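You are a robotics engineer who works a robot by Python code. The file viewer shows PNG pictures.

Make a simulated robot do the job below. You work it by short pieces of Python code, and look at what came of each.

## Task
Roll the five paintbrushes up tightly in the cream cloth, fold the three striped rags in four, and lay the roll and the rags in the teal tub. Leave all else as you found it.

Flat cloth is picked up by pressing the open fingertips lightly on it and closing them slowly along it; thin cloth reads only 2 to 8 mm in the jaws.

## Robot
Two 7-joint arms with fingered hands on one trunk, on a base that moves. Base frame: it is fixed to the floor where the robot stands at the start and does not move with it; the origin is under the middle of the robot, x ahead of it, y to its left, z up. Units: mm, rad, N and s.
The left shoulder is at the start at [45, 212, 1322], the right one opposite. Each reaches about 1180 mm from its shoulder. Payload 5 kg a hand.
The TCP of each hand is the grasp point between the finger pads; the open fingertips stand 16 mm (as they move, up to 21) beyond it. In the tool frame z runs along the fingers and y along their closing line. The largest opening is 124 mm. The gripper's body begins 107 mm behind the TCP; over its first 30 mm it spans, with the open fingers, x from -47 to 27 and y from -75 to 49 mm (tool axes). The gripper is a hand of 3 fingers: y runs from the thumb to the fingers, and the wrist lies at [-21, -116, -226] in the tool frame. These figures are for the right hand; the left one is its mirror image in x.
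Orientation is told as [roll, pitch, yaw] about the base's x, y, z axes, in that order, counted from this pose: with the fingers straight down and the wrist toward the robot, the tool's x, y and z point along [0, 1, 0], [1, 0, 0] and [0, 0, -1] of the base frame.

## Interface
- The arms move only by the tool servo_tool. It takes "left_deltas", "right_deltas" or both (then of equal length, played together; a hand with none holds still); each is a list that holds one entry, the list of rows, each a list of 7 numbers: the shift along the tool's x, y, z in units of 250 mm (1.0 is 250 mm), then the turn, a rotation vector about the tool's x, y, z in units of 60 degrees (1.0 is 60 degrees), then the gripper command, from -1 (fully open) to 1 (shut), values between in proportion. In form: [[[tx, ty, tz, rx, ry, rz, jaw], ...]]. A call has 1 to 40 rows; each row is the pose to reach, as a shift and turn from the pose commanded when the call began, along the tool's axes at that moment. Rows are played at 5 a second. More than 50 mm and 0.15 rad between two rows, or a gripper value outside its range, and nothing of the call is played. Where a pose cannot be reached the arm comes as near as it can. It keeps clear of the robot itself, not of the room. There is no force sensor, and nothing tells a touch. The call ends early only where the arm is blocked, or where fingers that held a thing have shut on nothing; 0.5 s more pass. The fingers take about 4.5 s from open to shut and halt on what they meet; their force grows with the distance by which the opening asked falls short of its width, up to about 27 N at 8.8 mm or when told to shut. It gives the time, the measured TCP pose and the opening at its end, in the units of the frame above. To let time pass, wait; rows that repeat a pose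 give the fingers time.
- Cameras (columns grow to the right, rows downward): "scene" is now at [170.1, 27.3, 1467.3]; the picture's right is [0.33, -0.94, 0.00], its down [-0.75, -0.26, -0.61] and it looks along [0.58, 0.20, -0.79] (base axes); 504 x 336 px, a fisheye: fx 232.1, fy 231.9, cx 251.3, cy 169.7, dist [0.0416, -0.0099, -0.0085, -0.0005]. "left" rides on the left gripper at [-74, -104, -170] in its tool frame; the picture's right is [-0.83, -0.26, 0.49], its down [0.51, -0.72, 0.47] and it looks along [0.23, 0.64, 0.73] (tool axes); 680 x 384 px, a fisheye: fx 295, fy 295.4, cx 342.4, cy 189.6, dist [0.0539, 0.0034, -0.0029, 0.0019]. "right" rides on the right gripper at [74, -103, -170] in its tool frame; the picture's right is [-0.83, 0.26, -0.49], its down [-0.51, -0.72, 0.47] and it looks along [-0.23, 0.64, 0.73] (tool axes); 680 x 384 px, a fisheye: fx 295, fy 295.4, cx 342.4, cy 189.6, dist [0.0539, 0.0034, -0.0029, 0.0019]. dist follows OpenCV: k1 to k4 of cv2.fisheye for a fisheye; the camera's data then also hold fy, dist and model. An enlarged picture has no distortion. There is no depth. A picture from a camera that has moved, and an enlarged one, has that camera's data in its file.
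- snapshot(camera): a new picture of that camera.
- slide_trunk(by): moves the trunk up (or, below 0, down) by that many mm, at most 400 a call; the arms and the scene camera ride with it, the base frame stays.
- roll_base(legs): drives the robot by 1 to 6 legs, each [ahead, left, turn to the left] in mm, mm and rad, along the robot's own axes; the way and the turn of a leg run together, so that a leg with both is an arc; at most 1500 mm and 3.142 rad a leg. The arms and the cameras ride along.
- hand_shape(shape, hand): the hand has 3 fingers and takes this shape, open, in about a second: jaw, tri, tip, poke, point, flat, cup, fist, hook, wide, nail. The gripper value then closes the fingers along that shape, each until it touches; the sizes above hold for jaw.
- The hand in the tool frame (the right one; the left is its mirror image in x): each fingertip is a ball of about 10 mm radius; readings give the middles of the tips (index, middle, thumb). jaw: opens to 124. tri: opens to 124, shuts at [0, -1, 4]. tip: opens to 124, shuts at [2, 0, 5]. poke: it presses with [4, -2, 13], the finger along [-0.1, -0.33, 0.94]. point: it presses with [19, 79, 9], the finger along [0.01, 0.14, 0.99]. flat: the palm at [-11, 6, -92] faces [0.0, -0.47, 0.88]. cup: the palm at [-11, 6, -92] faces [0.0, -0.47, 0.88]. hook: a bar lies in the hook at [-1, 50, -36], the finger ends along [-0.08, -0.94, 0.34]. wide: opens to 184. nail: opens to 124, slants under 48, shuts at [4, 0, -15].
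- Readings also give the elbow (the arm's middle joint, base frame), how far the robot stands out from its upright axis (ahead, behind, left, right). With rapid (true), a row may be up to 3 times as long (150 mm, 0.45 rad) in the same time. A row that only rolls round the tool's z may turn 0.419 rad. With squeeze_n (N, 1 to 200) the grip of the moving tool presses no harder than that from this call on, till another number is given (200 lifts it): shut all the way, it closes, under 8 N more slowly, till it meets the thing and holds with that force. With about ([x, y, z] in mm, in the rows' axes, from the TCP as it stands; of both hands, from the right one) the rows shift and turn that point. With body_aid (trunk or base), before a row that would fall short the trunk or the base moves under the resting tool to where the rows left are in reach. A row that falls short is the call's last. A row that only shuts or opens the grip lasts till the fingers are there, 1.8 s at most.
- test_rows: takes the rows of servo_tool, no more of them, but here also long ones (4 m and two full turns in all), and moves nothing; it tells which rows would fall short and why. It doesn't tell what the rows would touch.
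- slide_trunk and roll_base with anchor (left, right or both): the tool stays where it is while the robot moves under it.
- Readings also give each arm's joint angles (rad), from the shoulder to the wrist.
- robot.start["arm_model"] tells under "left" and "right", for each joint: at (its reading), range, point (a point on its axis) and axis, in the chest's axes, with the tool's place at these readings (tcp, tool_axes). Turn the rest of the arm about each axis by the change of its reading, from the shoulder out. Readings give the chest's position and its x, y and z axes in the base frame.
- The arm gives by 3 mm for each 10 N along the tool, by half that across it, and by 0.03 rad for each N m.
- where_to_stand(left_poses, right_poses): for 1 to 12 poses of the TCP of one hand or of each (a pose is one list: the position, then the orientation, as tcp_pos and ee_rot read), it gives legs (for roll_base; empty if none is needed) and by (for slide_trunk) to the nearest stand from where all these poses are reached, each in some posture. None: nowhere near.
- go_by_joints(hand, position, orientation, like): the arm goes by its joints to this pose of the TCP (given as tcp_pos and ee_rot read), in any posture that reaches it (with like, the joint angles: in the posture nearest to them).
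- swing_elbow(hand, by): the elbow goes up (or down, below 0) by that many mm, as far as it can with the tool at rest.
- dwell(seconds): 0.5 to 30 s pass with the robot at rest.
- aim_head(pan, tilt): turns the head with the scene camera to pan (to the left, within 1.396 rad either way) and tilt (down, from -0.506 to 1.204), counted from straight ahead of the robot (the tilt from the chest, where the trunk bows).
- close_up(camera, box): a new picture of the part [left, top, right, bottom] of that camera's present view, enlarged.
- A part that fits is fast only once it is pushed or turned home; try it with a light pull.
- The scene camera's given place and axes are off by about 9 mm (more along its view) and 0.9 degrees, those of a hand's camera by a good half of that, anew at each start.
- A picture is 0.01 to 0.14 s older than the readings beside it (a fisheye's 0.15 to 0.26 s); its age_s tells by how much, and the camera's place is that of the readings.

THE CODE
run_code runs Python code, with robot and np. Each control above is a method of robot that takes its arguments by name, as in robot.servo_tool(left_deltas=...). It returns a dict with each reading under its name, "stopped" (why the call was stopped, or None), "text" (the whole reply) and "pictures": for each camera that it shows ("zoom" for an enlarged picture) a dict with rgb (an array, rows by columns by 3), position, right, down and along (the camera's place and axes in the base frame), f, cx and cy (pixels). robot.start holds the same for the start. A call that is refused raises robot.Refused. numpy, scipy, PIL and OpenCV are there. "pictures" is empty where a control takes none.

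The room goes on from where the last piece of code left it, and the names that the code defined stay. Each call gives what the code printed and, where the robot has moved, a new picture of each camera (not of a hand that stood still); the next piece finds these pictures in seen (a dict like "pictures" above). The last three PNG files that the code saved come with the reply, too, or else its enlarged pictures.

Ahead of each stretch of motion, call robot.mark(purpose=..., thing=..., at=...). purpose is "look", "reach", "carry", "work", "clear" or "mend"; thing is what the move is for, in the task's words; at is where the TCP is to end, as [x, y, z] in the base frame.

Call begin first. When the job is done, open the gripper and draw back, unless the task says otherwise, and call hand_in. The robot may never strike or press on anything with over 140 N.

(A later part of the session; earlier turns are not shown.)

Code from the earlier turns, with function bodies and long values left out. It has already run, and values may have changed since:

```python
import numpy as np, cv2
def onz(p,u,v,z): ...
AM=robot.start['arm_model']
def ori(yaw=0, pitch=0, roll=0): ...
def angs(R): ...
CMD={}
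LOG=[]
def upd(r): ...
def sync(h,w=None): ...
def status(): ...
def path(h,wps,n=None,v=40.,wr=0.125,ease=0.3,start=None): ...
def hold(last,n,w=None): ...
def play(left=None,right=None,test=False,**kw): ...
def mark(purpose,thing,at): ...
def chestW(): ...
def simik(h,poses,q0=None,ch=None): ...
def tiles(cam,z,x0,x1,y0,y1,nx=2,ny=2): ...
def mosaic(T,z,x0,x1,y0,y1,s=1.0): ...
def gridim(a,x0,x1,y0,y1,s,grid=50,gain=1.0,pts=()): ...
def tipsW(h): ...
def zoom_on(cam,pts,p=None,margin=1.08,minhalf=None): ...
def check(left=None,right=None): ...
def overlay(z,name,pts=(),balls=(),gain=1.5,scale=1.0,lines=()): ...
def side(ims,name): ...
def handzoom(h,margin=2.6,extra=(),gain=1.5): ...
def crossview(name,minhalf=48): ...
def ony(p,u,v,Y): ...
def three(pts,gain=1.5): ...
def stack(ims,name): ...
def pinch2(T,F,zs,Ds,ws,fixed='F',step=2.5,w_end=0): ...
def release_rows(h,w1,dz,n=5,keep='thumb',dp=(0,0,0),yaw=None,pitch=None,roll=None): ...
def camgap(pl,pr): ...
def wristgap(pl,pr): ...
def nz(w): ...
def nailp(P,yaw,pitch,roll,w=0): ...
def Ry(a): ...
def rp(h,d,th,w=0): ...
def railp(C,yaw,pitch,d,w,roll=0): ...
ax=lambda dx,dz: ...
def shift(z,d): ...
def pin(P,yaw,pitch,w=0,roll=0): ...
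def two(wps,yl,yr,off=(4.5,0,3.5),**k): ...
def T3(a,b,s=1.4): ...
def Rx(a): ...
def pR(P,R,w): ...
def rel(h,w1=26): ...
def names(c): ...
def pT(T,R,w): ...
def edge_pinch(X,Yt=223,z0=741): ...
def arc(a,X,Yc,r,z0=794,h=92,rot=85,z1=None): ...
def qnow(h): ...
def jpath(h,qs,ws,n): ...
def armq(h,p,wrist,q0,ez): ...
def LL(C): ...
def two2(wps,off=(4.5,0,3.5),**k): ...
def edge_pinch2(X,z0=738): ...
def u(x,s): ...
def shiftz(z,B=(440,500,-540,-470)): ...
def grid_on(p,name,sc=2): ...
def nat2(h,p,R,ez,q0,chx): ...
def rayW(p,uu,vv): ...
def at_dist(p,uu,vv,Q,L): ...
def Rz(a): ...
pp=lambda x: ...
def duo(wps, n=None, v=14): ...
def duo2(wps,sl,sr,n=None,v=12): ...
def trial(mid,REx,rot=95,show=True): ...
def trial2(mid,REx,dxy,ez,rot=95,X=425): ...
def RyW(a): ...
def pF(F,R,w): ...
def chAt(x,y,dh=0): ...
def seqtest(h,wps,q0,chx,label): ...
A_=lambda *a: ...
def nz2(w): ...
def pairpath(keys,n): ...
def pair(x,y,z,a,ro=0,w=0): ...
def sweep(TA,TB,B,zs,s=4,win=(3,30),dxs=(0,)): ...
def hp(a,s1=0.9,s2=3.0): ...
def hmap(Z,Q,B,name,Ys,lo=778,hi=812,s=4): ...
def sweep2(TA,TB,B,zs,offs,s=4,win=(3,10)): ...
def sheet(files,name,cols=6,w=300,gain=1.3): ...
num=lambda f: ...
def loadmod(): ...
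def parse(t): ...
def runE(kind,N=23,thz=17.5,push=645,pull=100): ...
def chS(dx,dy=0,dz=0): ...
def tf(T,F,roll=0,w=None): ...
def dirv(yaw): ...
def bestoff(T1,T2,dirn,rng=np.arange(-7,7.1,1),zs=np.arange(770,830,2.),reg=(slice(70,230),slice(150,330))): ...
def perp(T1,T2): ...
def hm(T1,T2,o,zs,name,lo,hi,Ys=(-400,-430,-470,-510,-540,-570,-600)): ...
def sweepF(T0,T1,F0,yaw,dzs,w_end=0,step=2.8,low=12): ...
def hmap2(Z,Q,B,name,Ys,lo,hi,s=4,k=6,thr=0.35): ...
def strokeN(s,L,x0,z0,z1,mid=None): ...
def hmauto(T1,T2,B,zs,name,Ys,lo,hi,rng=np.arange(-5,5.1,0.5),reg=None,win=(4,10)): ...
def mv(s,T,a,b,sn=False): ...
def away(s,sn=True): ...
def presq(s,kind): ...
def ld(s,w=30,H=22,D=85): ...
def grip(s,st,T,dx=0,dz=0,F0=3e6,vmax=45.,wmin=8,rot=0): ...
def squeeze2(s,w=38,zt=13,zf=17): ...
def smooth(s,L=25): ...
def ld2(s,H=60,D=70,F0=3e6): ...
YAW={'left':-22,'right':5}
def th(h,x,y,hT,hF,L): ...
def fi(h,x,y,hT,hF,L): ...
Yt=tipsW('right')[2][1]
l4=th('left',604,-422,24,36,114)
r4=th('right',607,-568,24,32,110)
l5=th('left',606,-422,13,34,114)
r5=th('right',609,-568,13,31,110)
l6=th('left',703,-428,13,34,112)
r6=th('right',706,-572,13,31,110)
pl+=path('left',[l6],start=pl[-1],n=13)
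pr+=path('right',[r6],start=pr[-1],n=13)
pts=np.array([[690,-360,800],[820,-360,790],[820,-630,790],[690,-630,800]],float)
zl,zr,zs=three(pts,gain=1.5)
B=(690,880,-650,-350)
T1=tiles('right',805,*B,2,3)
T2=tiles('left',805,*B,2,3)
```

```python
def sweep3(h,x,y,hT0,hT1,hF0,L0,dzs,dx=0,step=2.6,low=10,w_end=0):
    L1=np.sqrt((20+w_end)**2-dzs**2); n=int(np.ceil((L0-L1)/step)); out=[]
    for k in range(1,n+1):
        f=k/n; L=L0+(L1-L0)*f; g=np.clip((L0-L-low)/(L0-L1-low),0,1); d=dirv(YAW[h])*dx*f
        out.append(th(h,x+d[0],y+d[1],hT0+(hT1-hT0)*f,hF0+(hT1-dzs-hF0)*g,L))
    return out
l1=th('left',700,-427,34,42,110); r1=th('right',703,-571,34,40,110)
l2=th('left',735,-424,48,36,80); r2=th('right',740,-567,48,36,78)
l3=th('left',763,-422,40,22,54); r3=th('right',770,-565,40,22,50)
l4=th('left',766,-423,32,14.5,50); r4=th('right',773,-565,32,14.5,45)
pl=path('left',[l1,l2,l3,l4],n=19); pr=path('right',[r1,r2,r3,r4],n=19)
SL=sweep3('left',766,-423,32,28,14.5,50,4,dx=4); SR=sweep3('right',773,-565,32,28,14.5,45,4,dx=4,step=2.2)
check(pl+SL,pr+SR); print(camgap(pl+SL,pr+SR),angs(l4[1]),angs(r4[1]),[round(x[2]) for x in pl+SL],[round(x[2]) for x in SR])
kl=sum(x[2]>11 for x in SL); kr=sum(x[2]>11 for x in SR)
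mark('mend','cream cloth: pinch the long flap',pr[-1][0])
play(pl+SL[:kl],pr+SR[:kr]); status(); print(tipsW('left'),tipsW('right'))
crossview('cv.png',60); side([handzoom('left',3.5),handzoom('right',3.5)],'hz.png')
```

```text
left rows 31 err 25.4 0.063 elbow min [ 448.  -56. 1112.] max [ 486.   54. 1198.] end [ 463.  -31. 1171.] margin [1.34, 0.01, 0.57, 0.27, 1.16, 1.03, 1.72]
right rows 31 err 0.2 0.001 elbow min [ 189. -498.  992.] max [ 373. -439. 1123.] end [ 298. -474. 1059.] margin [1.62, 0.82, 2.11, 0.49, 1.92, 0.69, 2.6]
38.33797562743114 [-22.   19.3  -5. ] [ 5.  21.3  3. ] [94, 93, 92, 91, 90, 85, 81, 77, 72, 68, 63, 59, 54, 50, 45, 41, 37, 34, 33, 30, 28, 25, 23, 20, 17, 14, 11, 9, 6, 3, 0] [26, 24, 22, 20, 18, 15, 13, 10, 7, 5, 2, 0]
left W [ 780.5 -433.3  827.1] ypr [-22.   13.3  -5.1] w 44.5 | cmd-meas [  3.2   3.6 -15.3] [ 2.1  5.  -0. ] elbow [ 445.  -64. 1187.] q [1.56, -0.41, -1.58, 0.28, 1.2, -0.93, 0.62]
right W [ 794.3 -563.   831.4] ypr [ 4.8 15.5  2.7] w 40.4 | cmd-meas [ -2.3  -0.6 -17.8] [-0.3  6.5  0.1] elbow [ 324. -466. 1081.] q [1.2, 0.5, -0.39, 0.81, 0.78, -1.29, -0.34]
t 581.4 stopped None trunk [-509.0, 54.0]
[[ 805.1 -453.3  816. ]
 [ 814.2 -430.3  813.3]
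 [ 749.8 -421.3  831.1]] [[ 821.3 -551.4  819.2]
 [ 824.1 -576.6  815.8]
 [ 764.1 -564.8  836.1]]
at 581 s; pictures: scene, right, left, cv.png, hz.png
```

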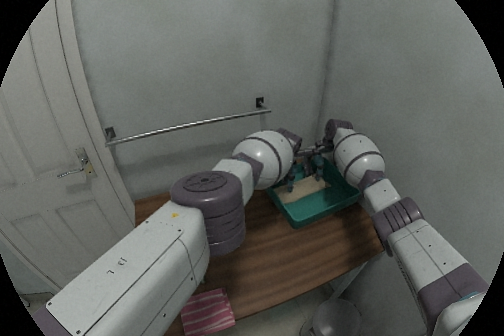

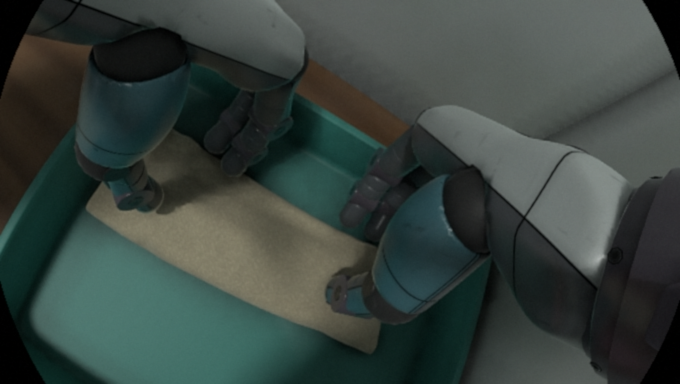

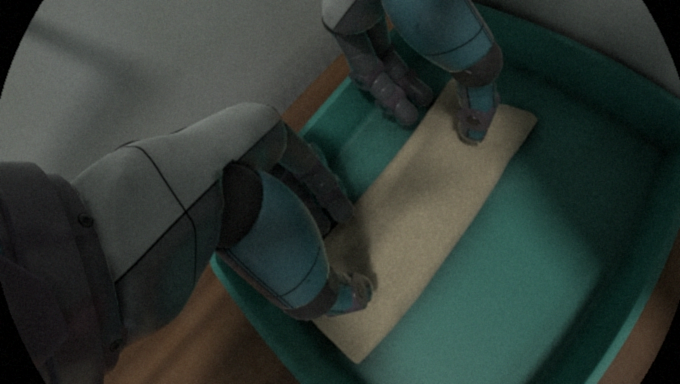

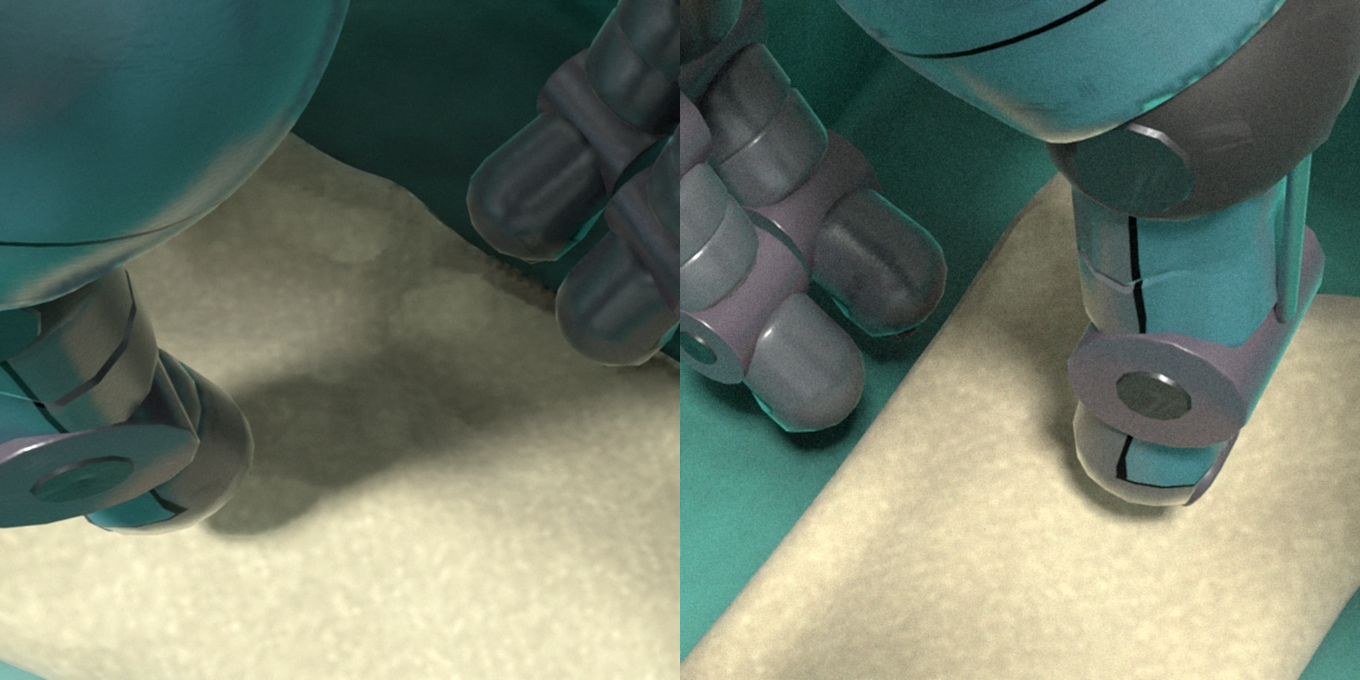

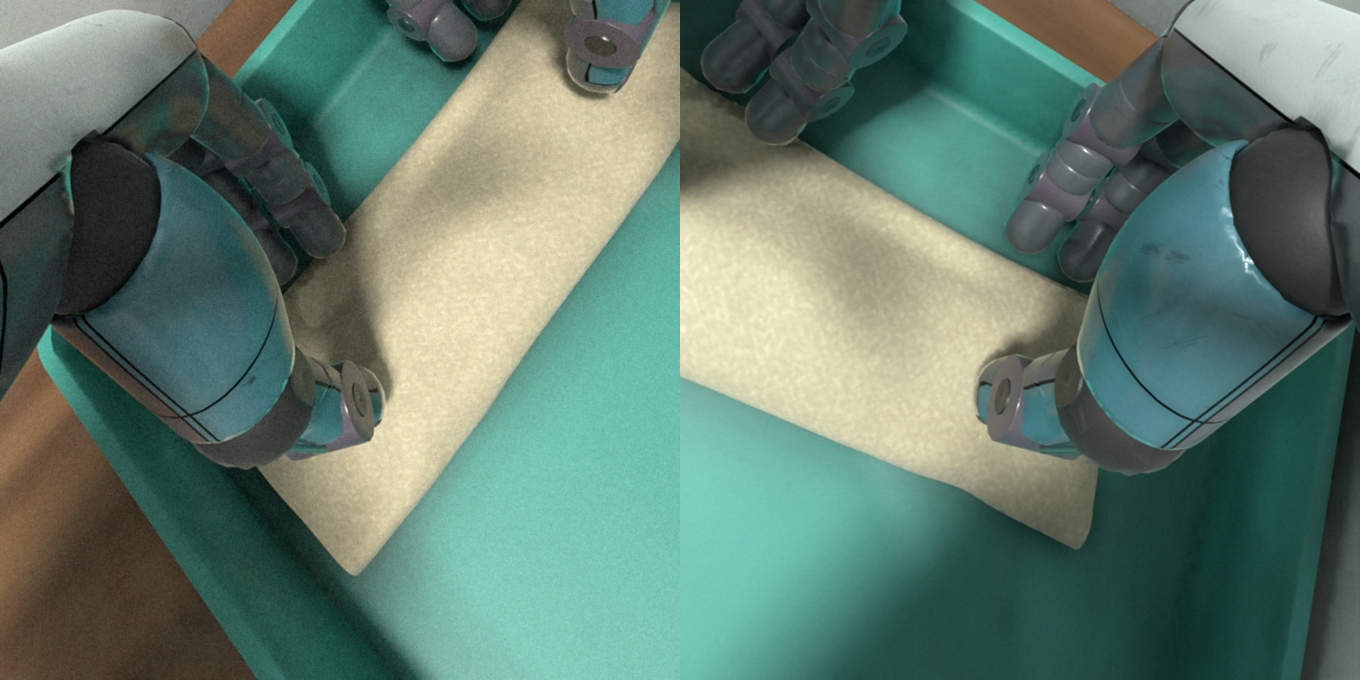

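```python
print([l for l in LOG[-1].split('\n') if not l.startswith(('left_','right_'))])
sync('left',44.5); sync('right',40.4); print(camgap([CMD['left']],[CMD['right']]))
c0,C0=chestW(); print(c0)
def okrows(pl,pr,gap=52,chx=None):
    good=True
    for h,x in (('left',pl),('right',pr)):
        if not x: continue
        o=simik(h,x,ch=chx); q=np.array([k[0] for k in o]); rg=np.array(AM[h]['range']); el=np.array([k[1][3] for k in o]); wr_=np.array([k[1][5] for k in o])
        e=max(k[2] for k in o); mg=np.minimum(q-rg[:,0],rg[:,1]-q).min(0)
        print(h,'err',round(e,1),'margin',mg.round(2).tolist(),'elbowY',el[:,1].min().round(),'wristY',wr_[:,1].min().round(),'max dw',round(np.abs(np.diff([CMD[h][2]]+[k[2] for k in x])).max(),1))
        good&=e<1 and mg.min()>0.04 and (h=='left' or (el[:,1].min()>-575 and wr_[:,1].min()>-612))
    if pl and pr:
        n=max(len(pl),len(pr)); g=camgap(pl+hold(pl[-1],n-len(pl)),pr+hold(pr[-1],n-len(pr))); print('camgap',round(g)); good&=g>=gap
    return bool(good)
for dz in (0,-70):
  for hT in (32,26):
    l4=th('left',768,-420,hT,15.5,49); r4=th('right',776,-567,hT,15.5,44)
    print(dz,hT,angs(l4[1])); okrows(path('left',[l4],n=6),path('right',[r4],n=6),chx=chS(0,0,dz))
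```

```text
['time: 581.4', 'left hand out of reach, approached as far as the arm can: row 15 (row 15: joint 2 at its end (1 is at the shoulder); short by 4.0 mm and 0.035 rad)', "left joints allow a turn about the tool's z of: [0.349, 0.0]", "right joints allow a turn about the tool's z of: [0.524, -0.349]", 'trunk travel left (down, up): [-509.0, 54.0]', 'robot x, y, heading: [696.2, -376.2, 1.668]', 'stands out: [960.0, 260.0, 300.0, 560.0]', 'chest position: [691.3, -356.9, 1330.4]', 'chest axes: [[-0.094, 0.9467, -0.3082], [-0.9951, -0.0989, -0.0004], [-0.0309, 0.3067, 0.9513]]', 'head pan, tilt: [-0.199, 0.681]']
50.16471603163166
[  30.3   20.1 1330.4]
0 32 [-22.   18.6  -5. ]
left err 21.8 margin [1.41, 0.0, 0.98, 0.25, 1.66, 1.05, 2.38] elbowY -61.0 wristY -370.0 max dw 2.5
right err 0.3 margin [1.66, 0.84, 2.13, 0.55, 2.09, 0.72, 2.6] elbowY -464.0 wristY -601.0 max dw 2.7
camgap 45
0 26 [-22.   12.1  -5. ]
left err 15.7 margin [1.41, 0.0, 0.98, 0.21, 1.67, 1.09, 2.38] elbowY -61.0 wristY -371.0 max dw 2.9
right err 0.0 margin [1.76, 0.89, 2.18, 0.74, 2.07, 0.72, 2.62] elbowY -465.0 wristY -603.0 max dw 3.0
camgap 50
-70 32 [-22.   18.6  -5. ]
left err 8.8 margin [1.32, 0.02, 0.99, 0.29, 1.6, 0.94, 2.26] elbowY -53.0 wristY -374.0 max dw 2.5
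right err 0.2 margin [1.65, 0.88, 2.14, 0.71, 2.08, 0.59, 2.67] elbowY -479.0 wristY -601.0 max dw 2.7
camgap 45
-70 26 [-22.   12.1  -5. ]
left err 0.0 margin [1.32, 0.1, 0.97, 0.46, 1.68, 0.97, 2.24] elbowY -23.0 wristY -371.0 max dw 2.9
right err 0.1 margin [1.73, 0.93, 2.18, 0.86, 2.07, 0.61, 2.69] elbowY -480.0 wristY -603.0 max dw 3.0
camgap 50
at 581 s; pictures: none, as the robot has not moved
```

```python
mark('mend','cream cloth: reach for the long flap',CMD['right'][0])
r=robot.slide_trunk(by=-100,anchor='both'); upd(r); print(r['stopped']); sync('left'); sync('right'); status(); print(chestW())
l4=th('left',768,-418,27,15.5,49); r4=th('right',776,-568,27,15.5,44)
pl=path('left',[th('left',762,-419,38,22,55),l4],n=7); pr=path('right',[th('right',771,-567,38,22,50),r4],n=7)
SL=sweep3('left',768,-418,27,26,15.5,49,4,dx=3); SR=sweep3('right',776,-568,27,26,15.5,44,4,dx=3,step=2.2)
print(okrows(pl+SL,pr+SR,50),[round(x[2]) for x in SL],[round(x[2]) for x in SR])
```

```text
None
left W [ 782.4 -434.   828.3] ypr [-22.   13.3  -5. ] w 44.5 | cmd-meas [0. 0. 0.] [0. 0. 0.] elbow [ 547.   22. 1121.] q [1.87, -0.18, -1.55, 0.83, 1.12, -1.14, 0.92]
right W [ 793.6 -563.   828.5] ypr [ 4.9 16.6  3. ] w 40.6 | cmd-meas [0. 0. 0.] [0. 0. 0.] elbow [ 328. -505.  977.] q [1.37, 0.58, -0.35, 1.1, 0.8, -1.52, -0.21]
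t 583.5 stopped None trunk [-409.0, 154.0]
(array([  65.3,   13.5, 1224.1]), array([[ 0.9,  0.2,  0.5],
       [-0.2,  1. , -0.1],
       [-0.5,  0. ,  0.9]]))
left err 0.2 margin [1.1, 0.2, 0.99, 0.71, 1.71, 0.86, 2.03] elbowY 11.0 wristY -373.0 max dw 2.6
right err 0.2 margin [1.58, 0.97, 2.2, 1.01, 2.04, 0.48, 2.76] elbowY -511.0 wristY -606.0 max dw 3.7
camgap 48
False [28, 26, 23, 21, 18, 16, 13, 10, 8, 5, 3, 0] [23, 22, 20, 18, 16, 13, 11, 9, 7, 4, 2, 0]
at 584 s; pictures: scene
```

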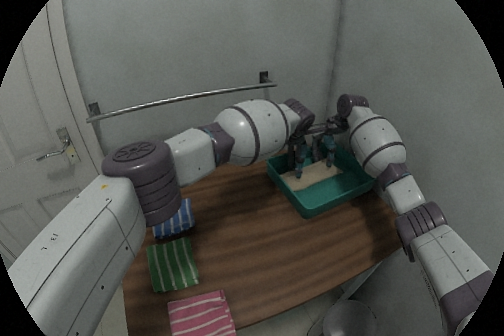

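```python
l4=th('left',768,-411,27,15.5,49); r4=th('right',776,-568,27,15.5,44)
pl=path('left',[th('left',762,-414,38,22,55),l4],n=7); pr=path('right',[th('right',771,-567,38,22,50),r4],n=7)
SL=sweep3('left',768,-411,27,26,15.5,49,4,dx=3); SR=sweep3('right',776,-568,27,26,15.5,44,4,dx=3,step=2.2)
kl=sum(x[2]>11 for x in SL); kr=sum(x[2]>11 for x in SR)
if okrows(pl+SL,pr+SR,49):
    mark('mend','cream cloth: pinch the long flap',pr[-1][0])
    play(pl+SL[:kl],pr+SR[:kr]); status(); print(tipsW('left'),tipsW('right'))
    crossview('cv.png',60); side([handzoom('left',3.5),handzoom('right',3.5)],'hz.png')
```

```text
left err 0.2 margin [1.1, 0.21, 0.99, 0.74, 1.71, 0.85, 2.02] elbowY 17.0 wristY -372.0 max dw 2.6
right err 0.2 margin [1.58, 0.97, 2.2, 1.01, 2.04, 0.48, 2.76] elbowY -511.0 wristY -606.0 max dw 3.7
camgap 51
left W [ 784.8 -417.8  808.1] ypr [-22.1  15.5  -5.1] w 12.2 | cmd-meas [0.8 0.1 1.6] [-0.1 -0.5  0.1] elbow [ 546.   28. 1108.] q [1.85, -0.17, -1.54, 0.82, 1.13, -1.15, 0.88]
right W [ 794.4 -566.4  811.3] ypr [ 5.1 16.9  3. ] w 13.9 | cmd-meas [-0.6 -0.2  0.8] [ 0.  -0.1 -0.1] elbow [ 329. -502.  974.] q [1.37, 0.58, -0.35, 1.07, 0.8, -1.5, -0.24]
t 586.9 stopped None trunk [-409.0, 154.0]
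[[ 791.2 -429.5  802.4]
 [ 799.9 -408.4  801.9]
 [ 780.6 -416.4  809.5]] [[ 806.3 -556.6  804.3]
 [ 810.8 -580.8  800.5]
 [ 778.4 -566.7  813.4]]
at 588 s; pictures: scene, right, left, cv.png, hz.png
```

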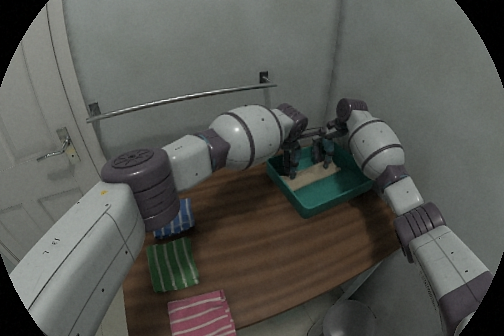

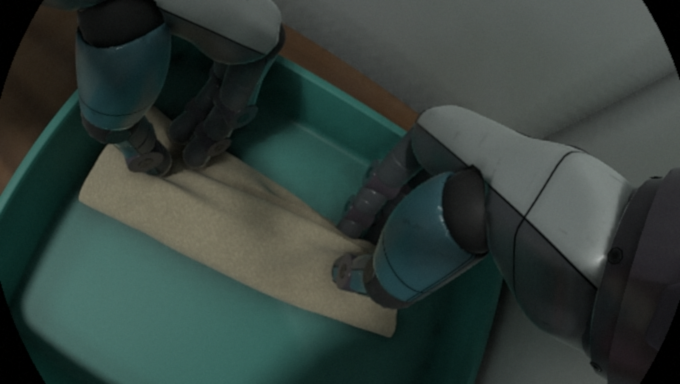

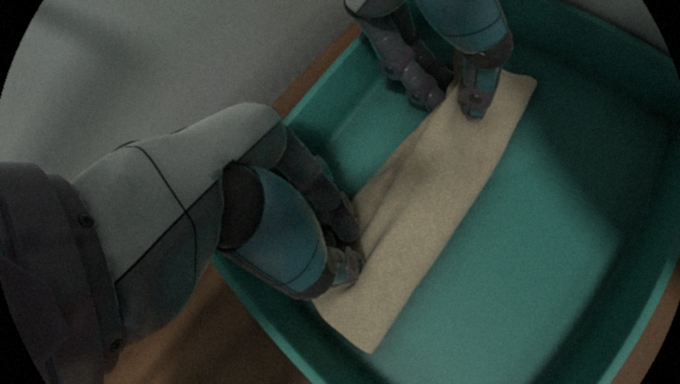

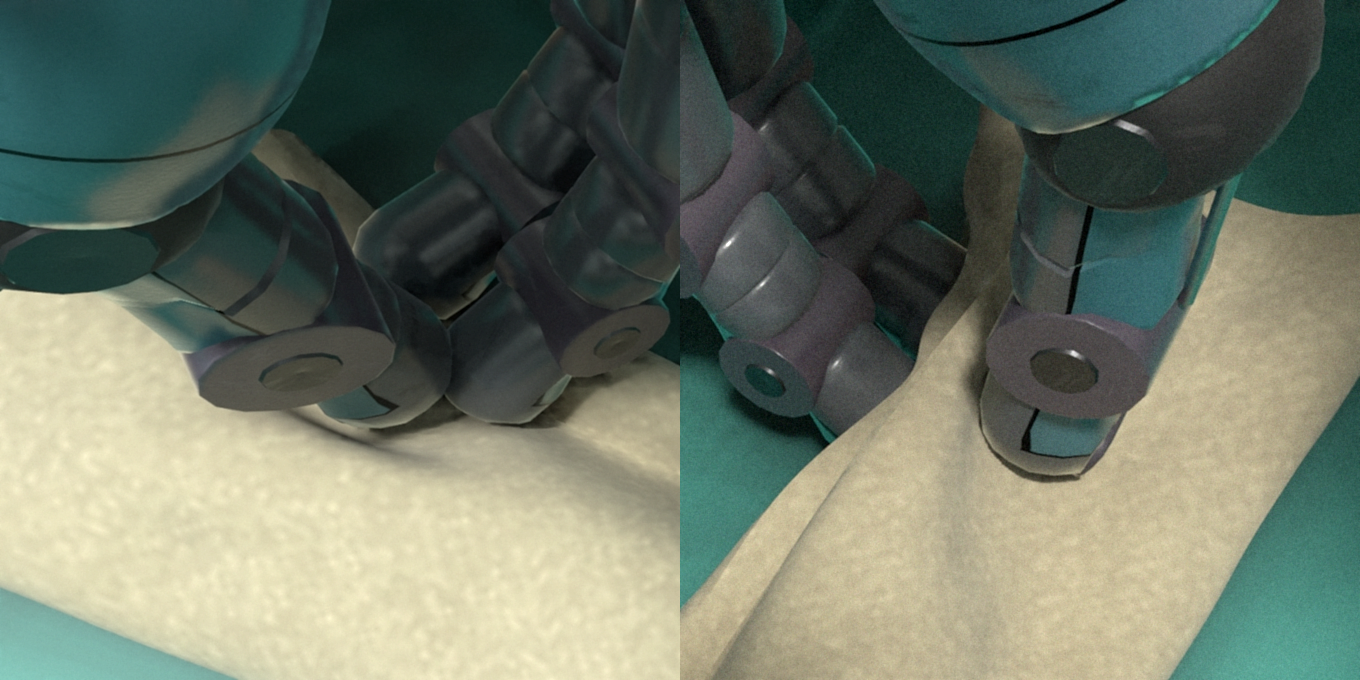

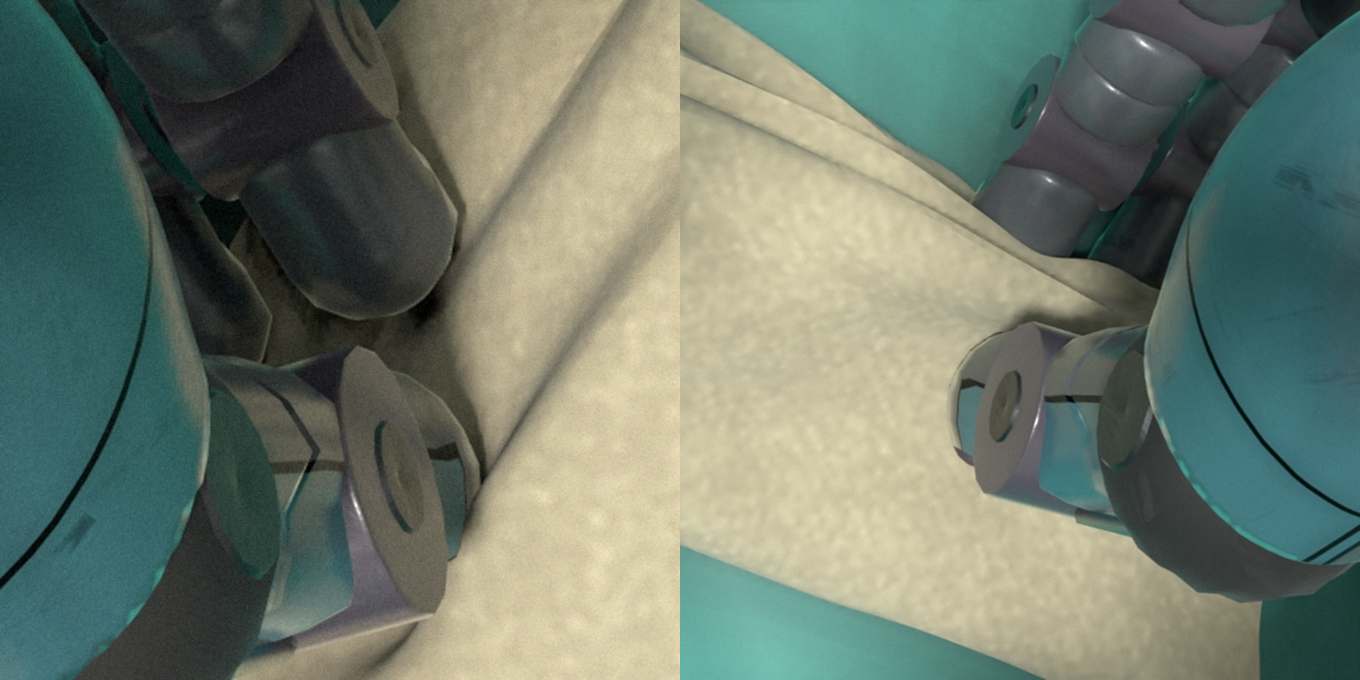

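```python
pr=SR[kr:]+hold(SR[-1],2); pr+=path('right',[[pr[-1][0]+[-2,0,14],None,0]],start=pr[-1],n=5)
pl=path('left',[th('left',768,-411,44,38,40),th('left',768,-410,44,32,56)],n=9)
if okrows(pl,pr,46):
    play(pl,pr); status(); print(tipsW('left'),tipsW('right'))
    B=(700,850,-520,-350)
    T1=tiles('right',800,*B,1,1); T2=tiles('left',800,*B,1,1)
    side([gridim(mosaic(T1,803,*B,4),*B,4,gain=1.7,grid=10,pts=tipsW('left')),gridim(mosaic(T2,800,*B,4),*B,4,gain=1.7,grid=10,pts=tipsW('left'))],'tr.png')
    crossview('cv.png',70)
```

```text
left err 0.2 margin [1.1, 0.25, 0.99, 0.81, 1.75, 0.86, 2.0] elbowY 33.0 wristY -358.0 max dw 6.2
right err 0.2 margin [1.61, 0.99, 2.22, 1.05, 2.04, 0.51, 2.77] elbowY -514.0 wristY -606.0 max dw 2.2
camgap 57
left W [ 794.6 -420.3  823.9] ypr [-22.1  12.   -5. ] w 38.5 | cmd-meas [ 0.3 -0.2  1.7] [0.  0.1 0.1] elbow [ 552.   37. 1118.] q [1.87, -0.14, -1.56, 0.86, 1.1, -1.12, 0.92]
right W [ 787.8 -566.7  826.4] ypr [ 5.  11.5  2.9] w 8.8 | cmd-meas [-0.2 -0.4  1.9] [ 0.1  0.  -0. ] elbow [ 303. -513.  960.] q [1.3, 0.61, -0.3, 1.19, 0.82, -1.46, -0.21]
t 591.1 stopped None trunk [-409.0, 154.0]
[[ 816.2 -437.4  813.5]
 [ 825.4 -416.7  811.6]
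 [ 768.  -409.8  826.9]] [[ 796.6 -556.6  821.4]
 [ 799.8 -581.5  820.4]
 [ 779.8 -566.9  826.7]]
at 591 s; pictures: scene, right, left, tr.png, cv.png
```

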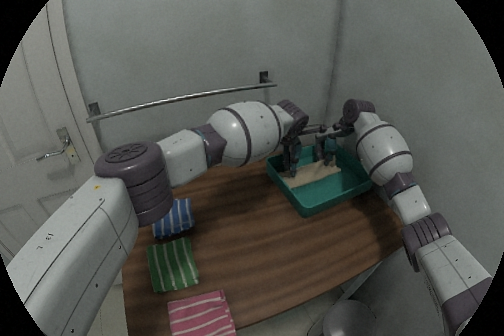

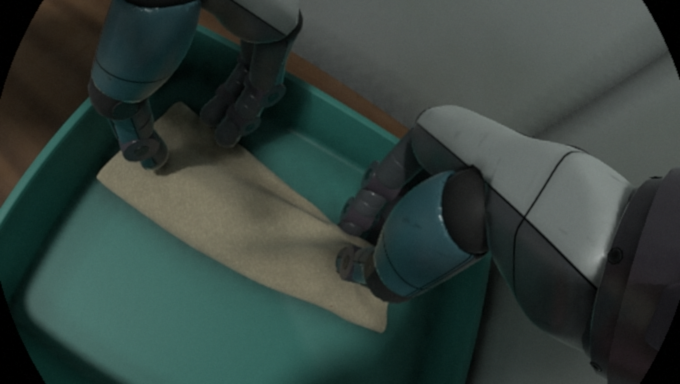

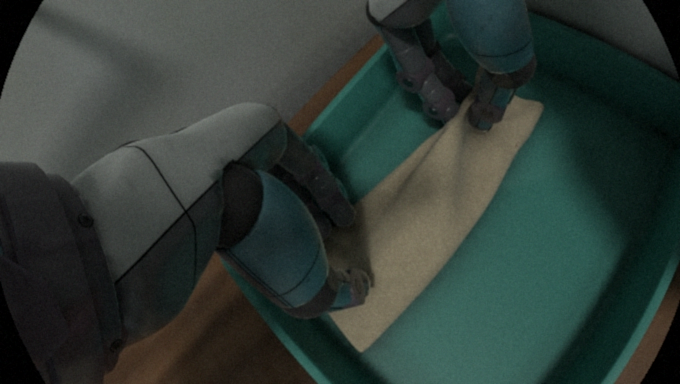

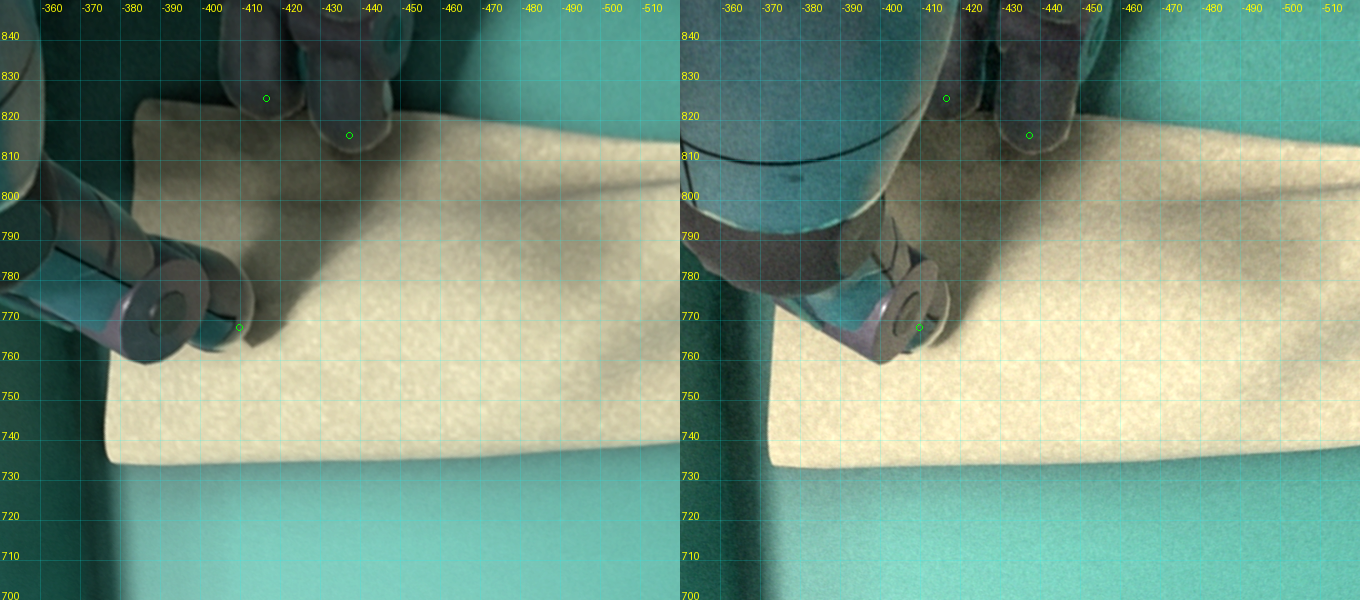

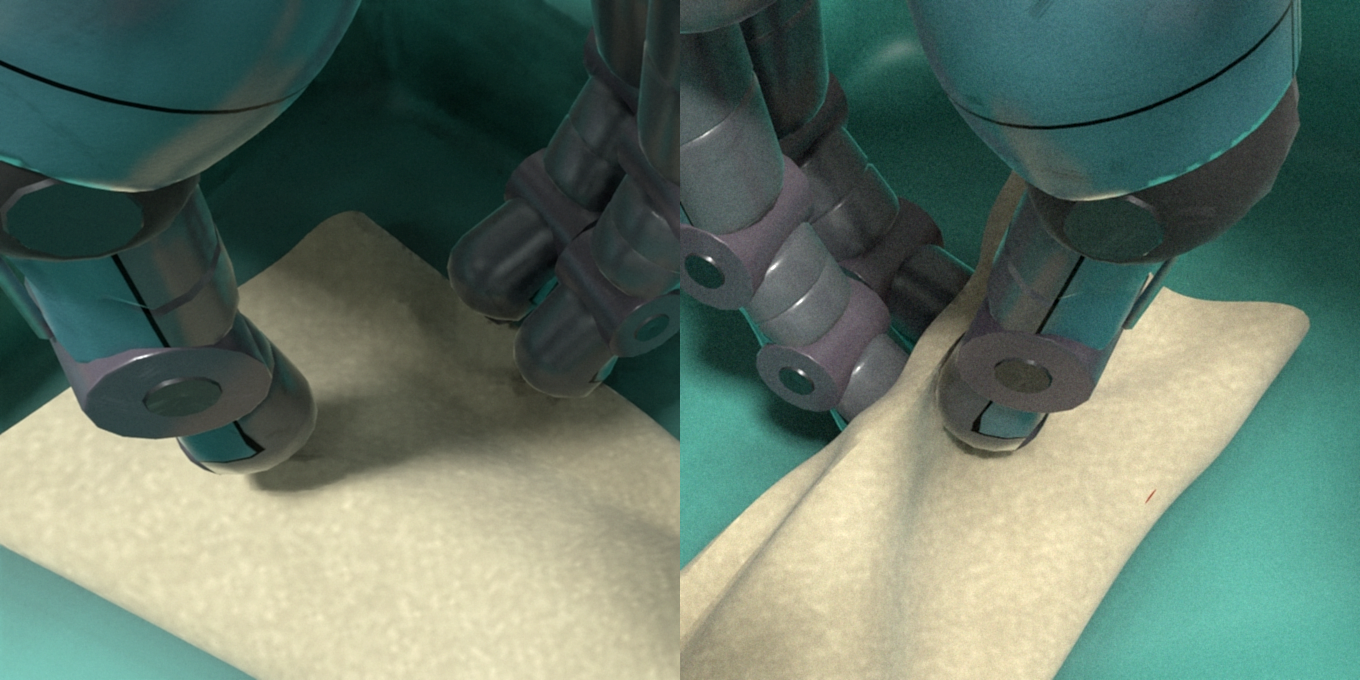

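```python
B=(710,860,-650,-350)
T1=tiles('right',805,*B,1,3); T2=tiles('left',805,*B,1,3)
Z,Q=hmauto(T1,T2,B,np.arange(765,840,0.75),'s.png',[-400,-430,-460,-490,-520,-545,-600],770,835)
pts=np.array([[730,-370,800],[830,-370,790],[830,-630,790],[730,-630,800]],float)
overlay(zoom_on('scene',pts),'c.png',gain=1.4,scale=1.8)
stack([gridim(mosaic(T1,803,*B,4),*B,4,gain=1.5,grid=20,pts=tipsW('right')),gridim(mosaic(T2,800,*B,4),*B,4,gain=1.5,grid=20,pts=tipsW('left'))],'tr.png')
```

```text
offset -1.5 0.67
at 591 s; pictures: s.png, c.png, tr.png
```

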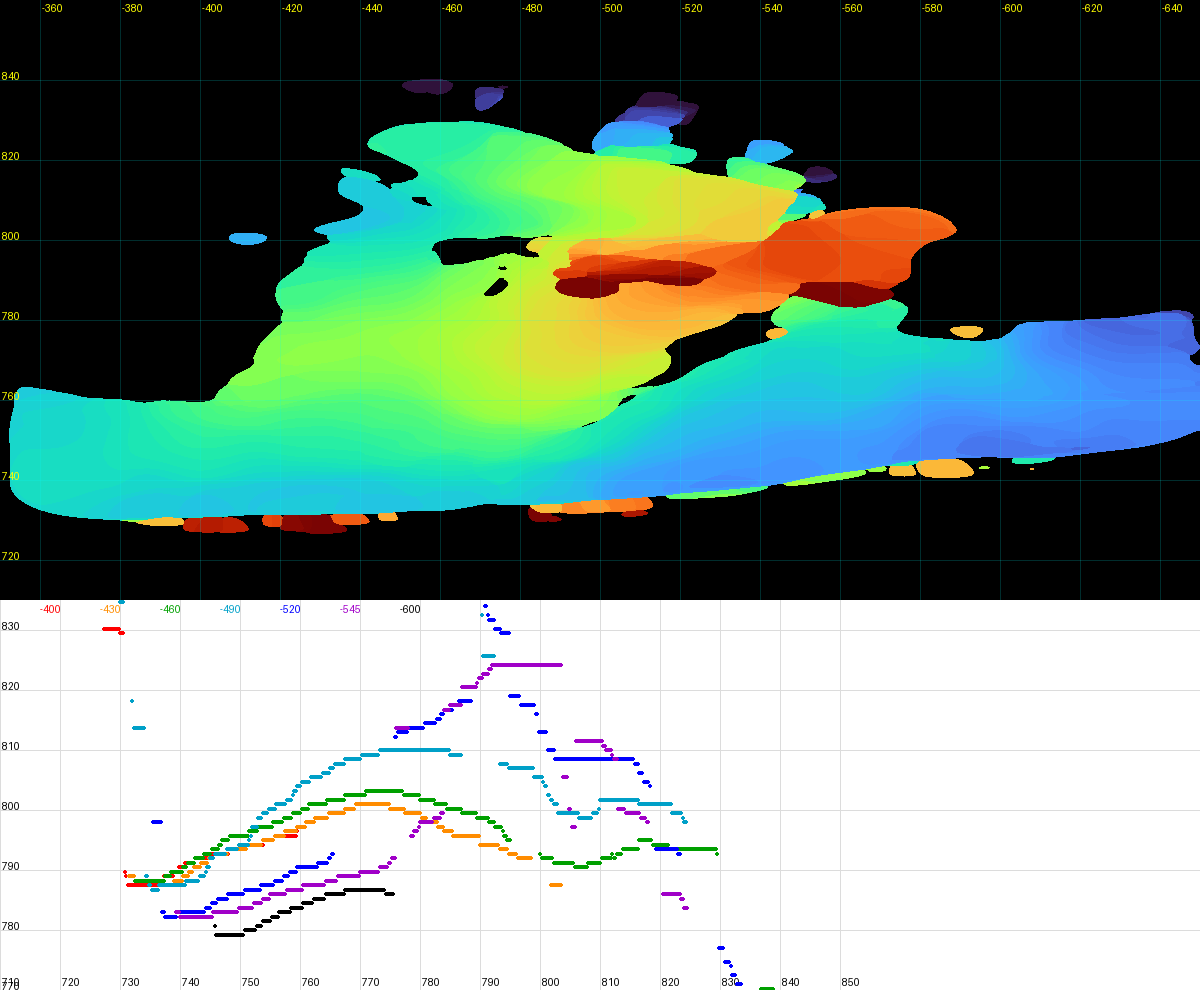

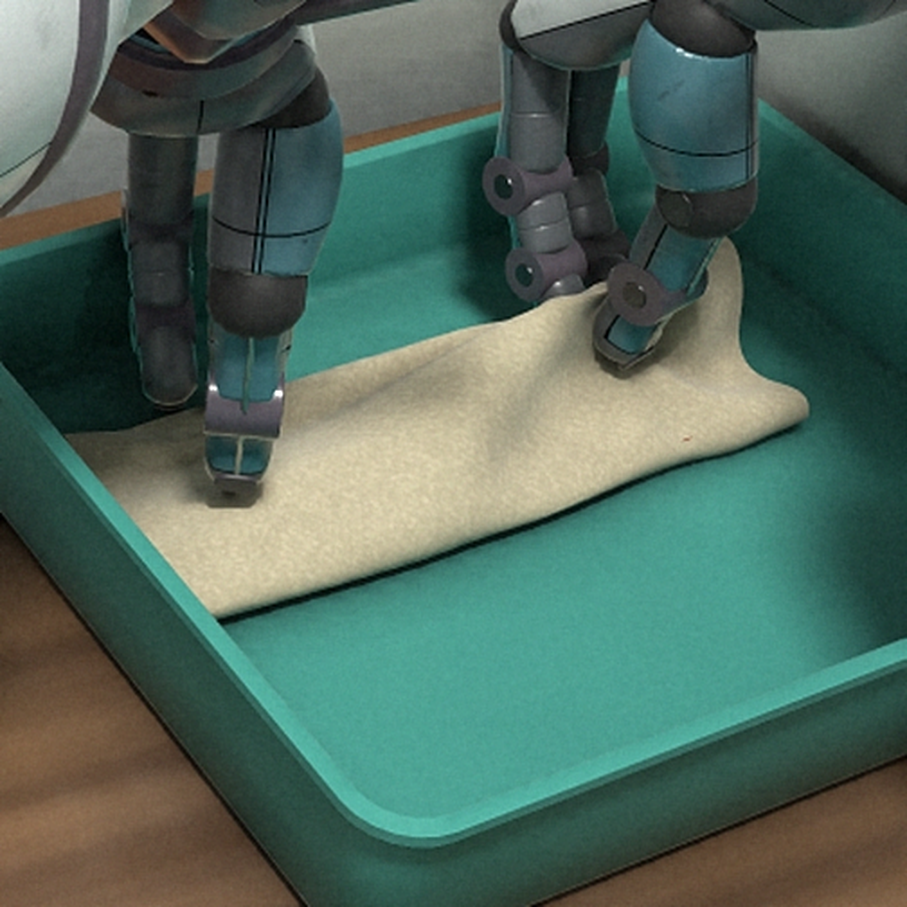

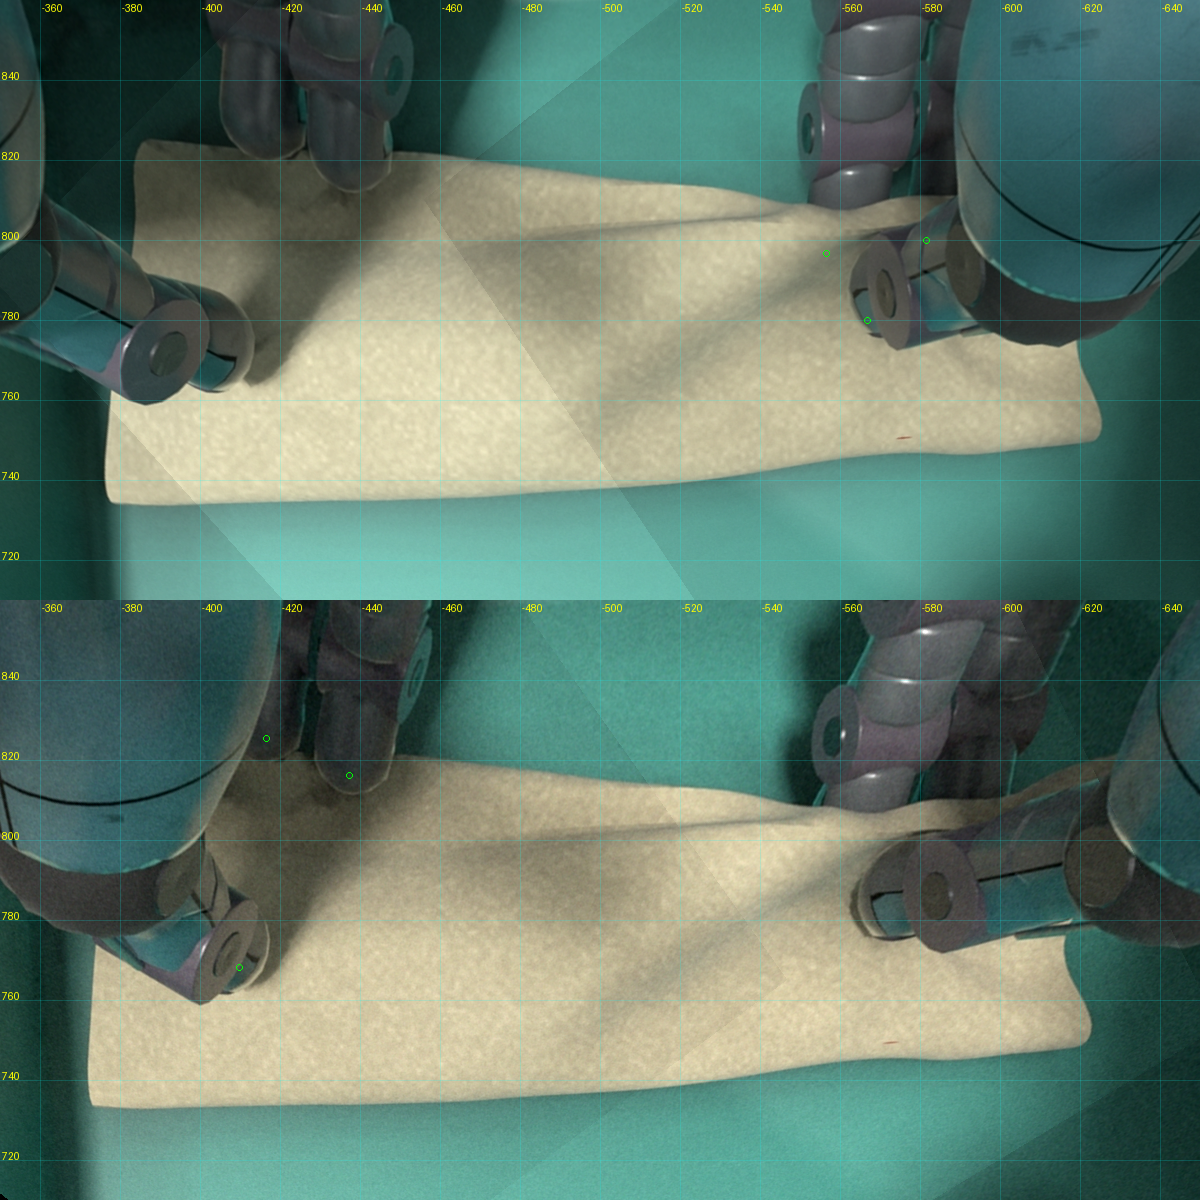

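```python
pr=path('right',[[np.array([764,-569,845.]),ori(5,6,3),0]],n=7)
pl=path('left',[th('left',764,-413,54,46,58)],n=7)
if okrows(pl,pr,49):
    mark('mend','cream cloth: open the long flap',pr[-1][0])
    play(pl,pr); status(); print(tipsW('left'),tipsW('right'))
    B=(710,860,-650,-350)
    T1=tiles('right',805,*B,1,3); T2=tiles('left',805,*B,1,3)
    Z,Q=hmauto(T1,T2,B,np.arange(765,850,0.75),'s.png',[-400,-430,-460,-490,-520,-545,-600],770,845)
    overlay(zoom_on('scene',pts),'c.png',gain=1.4,scale=1.8)
    stack([gridim(mosaic(T1,803,*B,4),*B,4,gain=1.5,grid=20,pts=tipsW('right')),gridim(mosaic(T2,800,*B,4),*B,4,gain=1.5,grid=20,pts=tipsW('left'))],'tr.png')
```

```text
left err 0.1 margin [1.08, 0.26, 0.98, 0.83, 1.77, 0.89, 1.99] elbowY 38.0 wristY -357.0 max dw 0.2
right err 0.1 margin [1.67, 1.02, 2.27, 1.17, 2.0, 0.54, 2.79] elbowY -529.0 wristY -610.0 max dw 0.0
camgap 58
left W [ 790.6 -423.8  835.6] ypr [-22.    8.3  -5. ] w 39.9 | cmd-meas [1. 0. 2.] [-0.2 -0.4  0. ] elbow [ 559.   51. 1122.] q [1.88, -0.11, -1.58, 0.96, 1.03, -1.11, 1.01]
right W [ 763.5 -569.1  843.1] ypr [5.  6.3 3. ] w 4.2 | cmd-meas [0.5 0.1 1.9] [ 0.  -0.3  0. ] elbow [ 262. -529.  942.] q [1.2, 0.67, -0.23, 1.35, 0.87, -1.43, -0.18]
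t 593.8 stopped None trunk [-409.0, 154.0]
[[ 813.4 -442.2  826.7]
 [ 821.6 -420.8  826.5]
 [ 763.8 -413.2  836.8]] [[ 772.7 -559.   839.1]
 [ 772.  -584.3  838.9]
 [ 755.2 -569.9  841.9]]
offset -3.5 0.5
at 594 s; pictures: scene, right, left, s.png, c.png, tr.png
```

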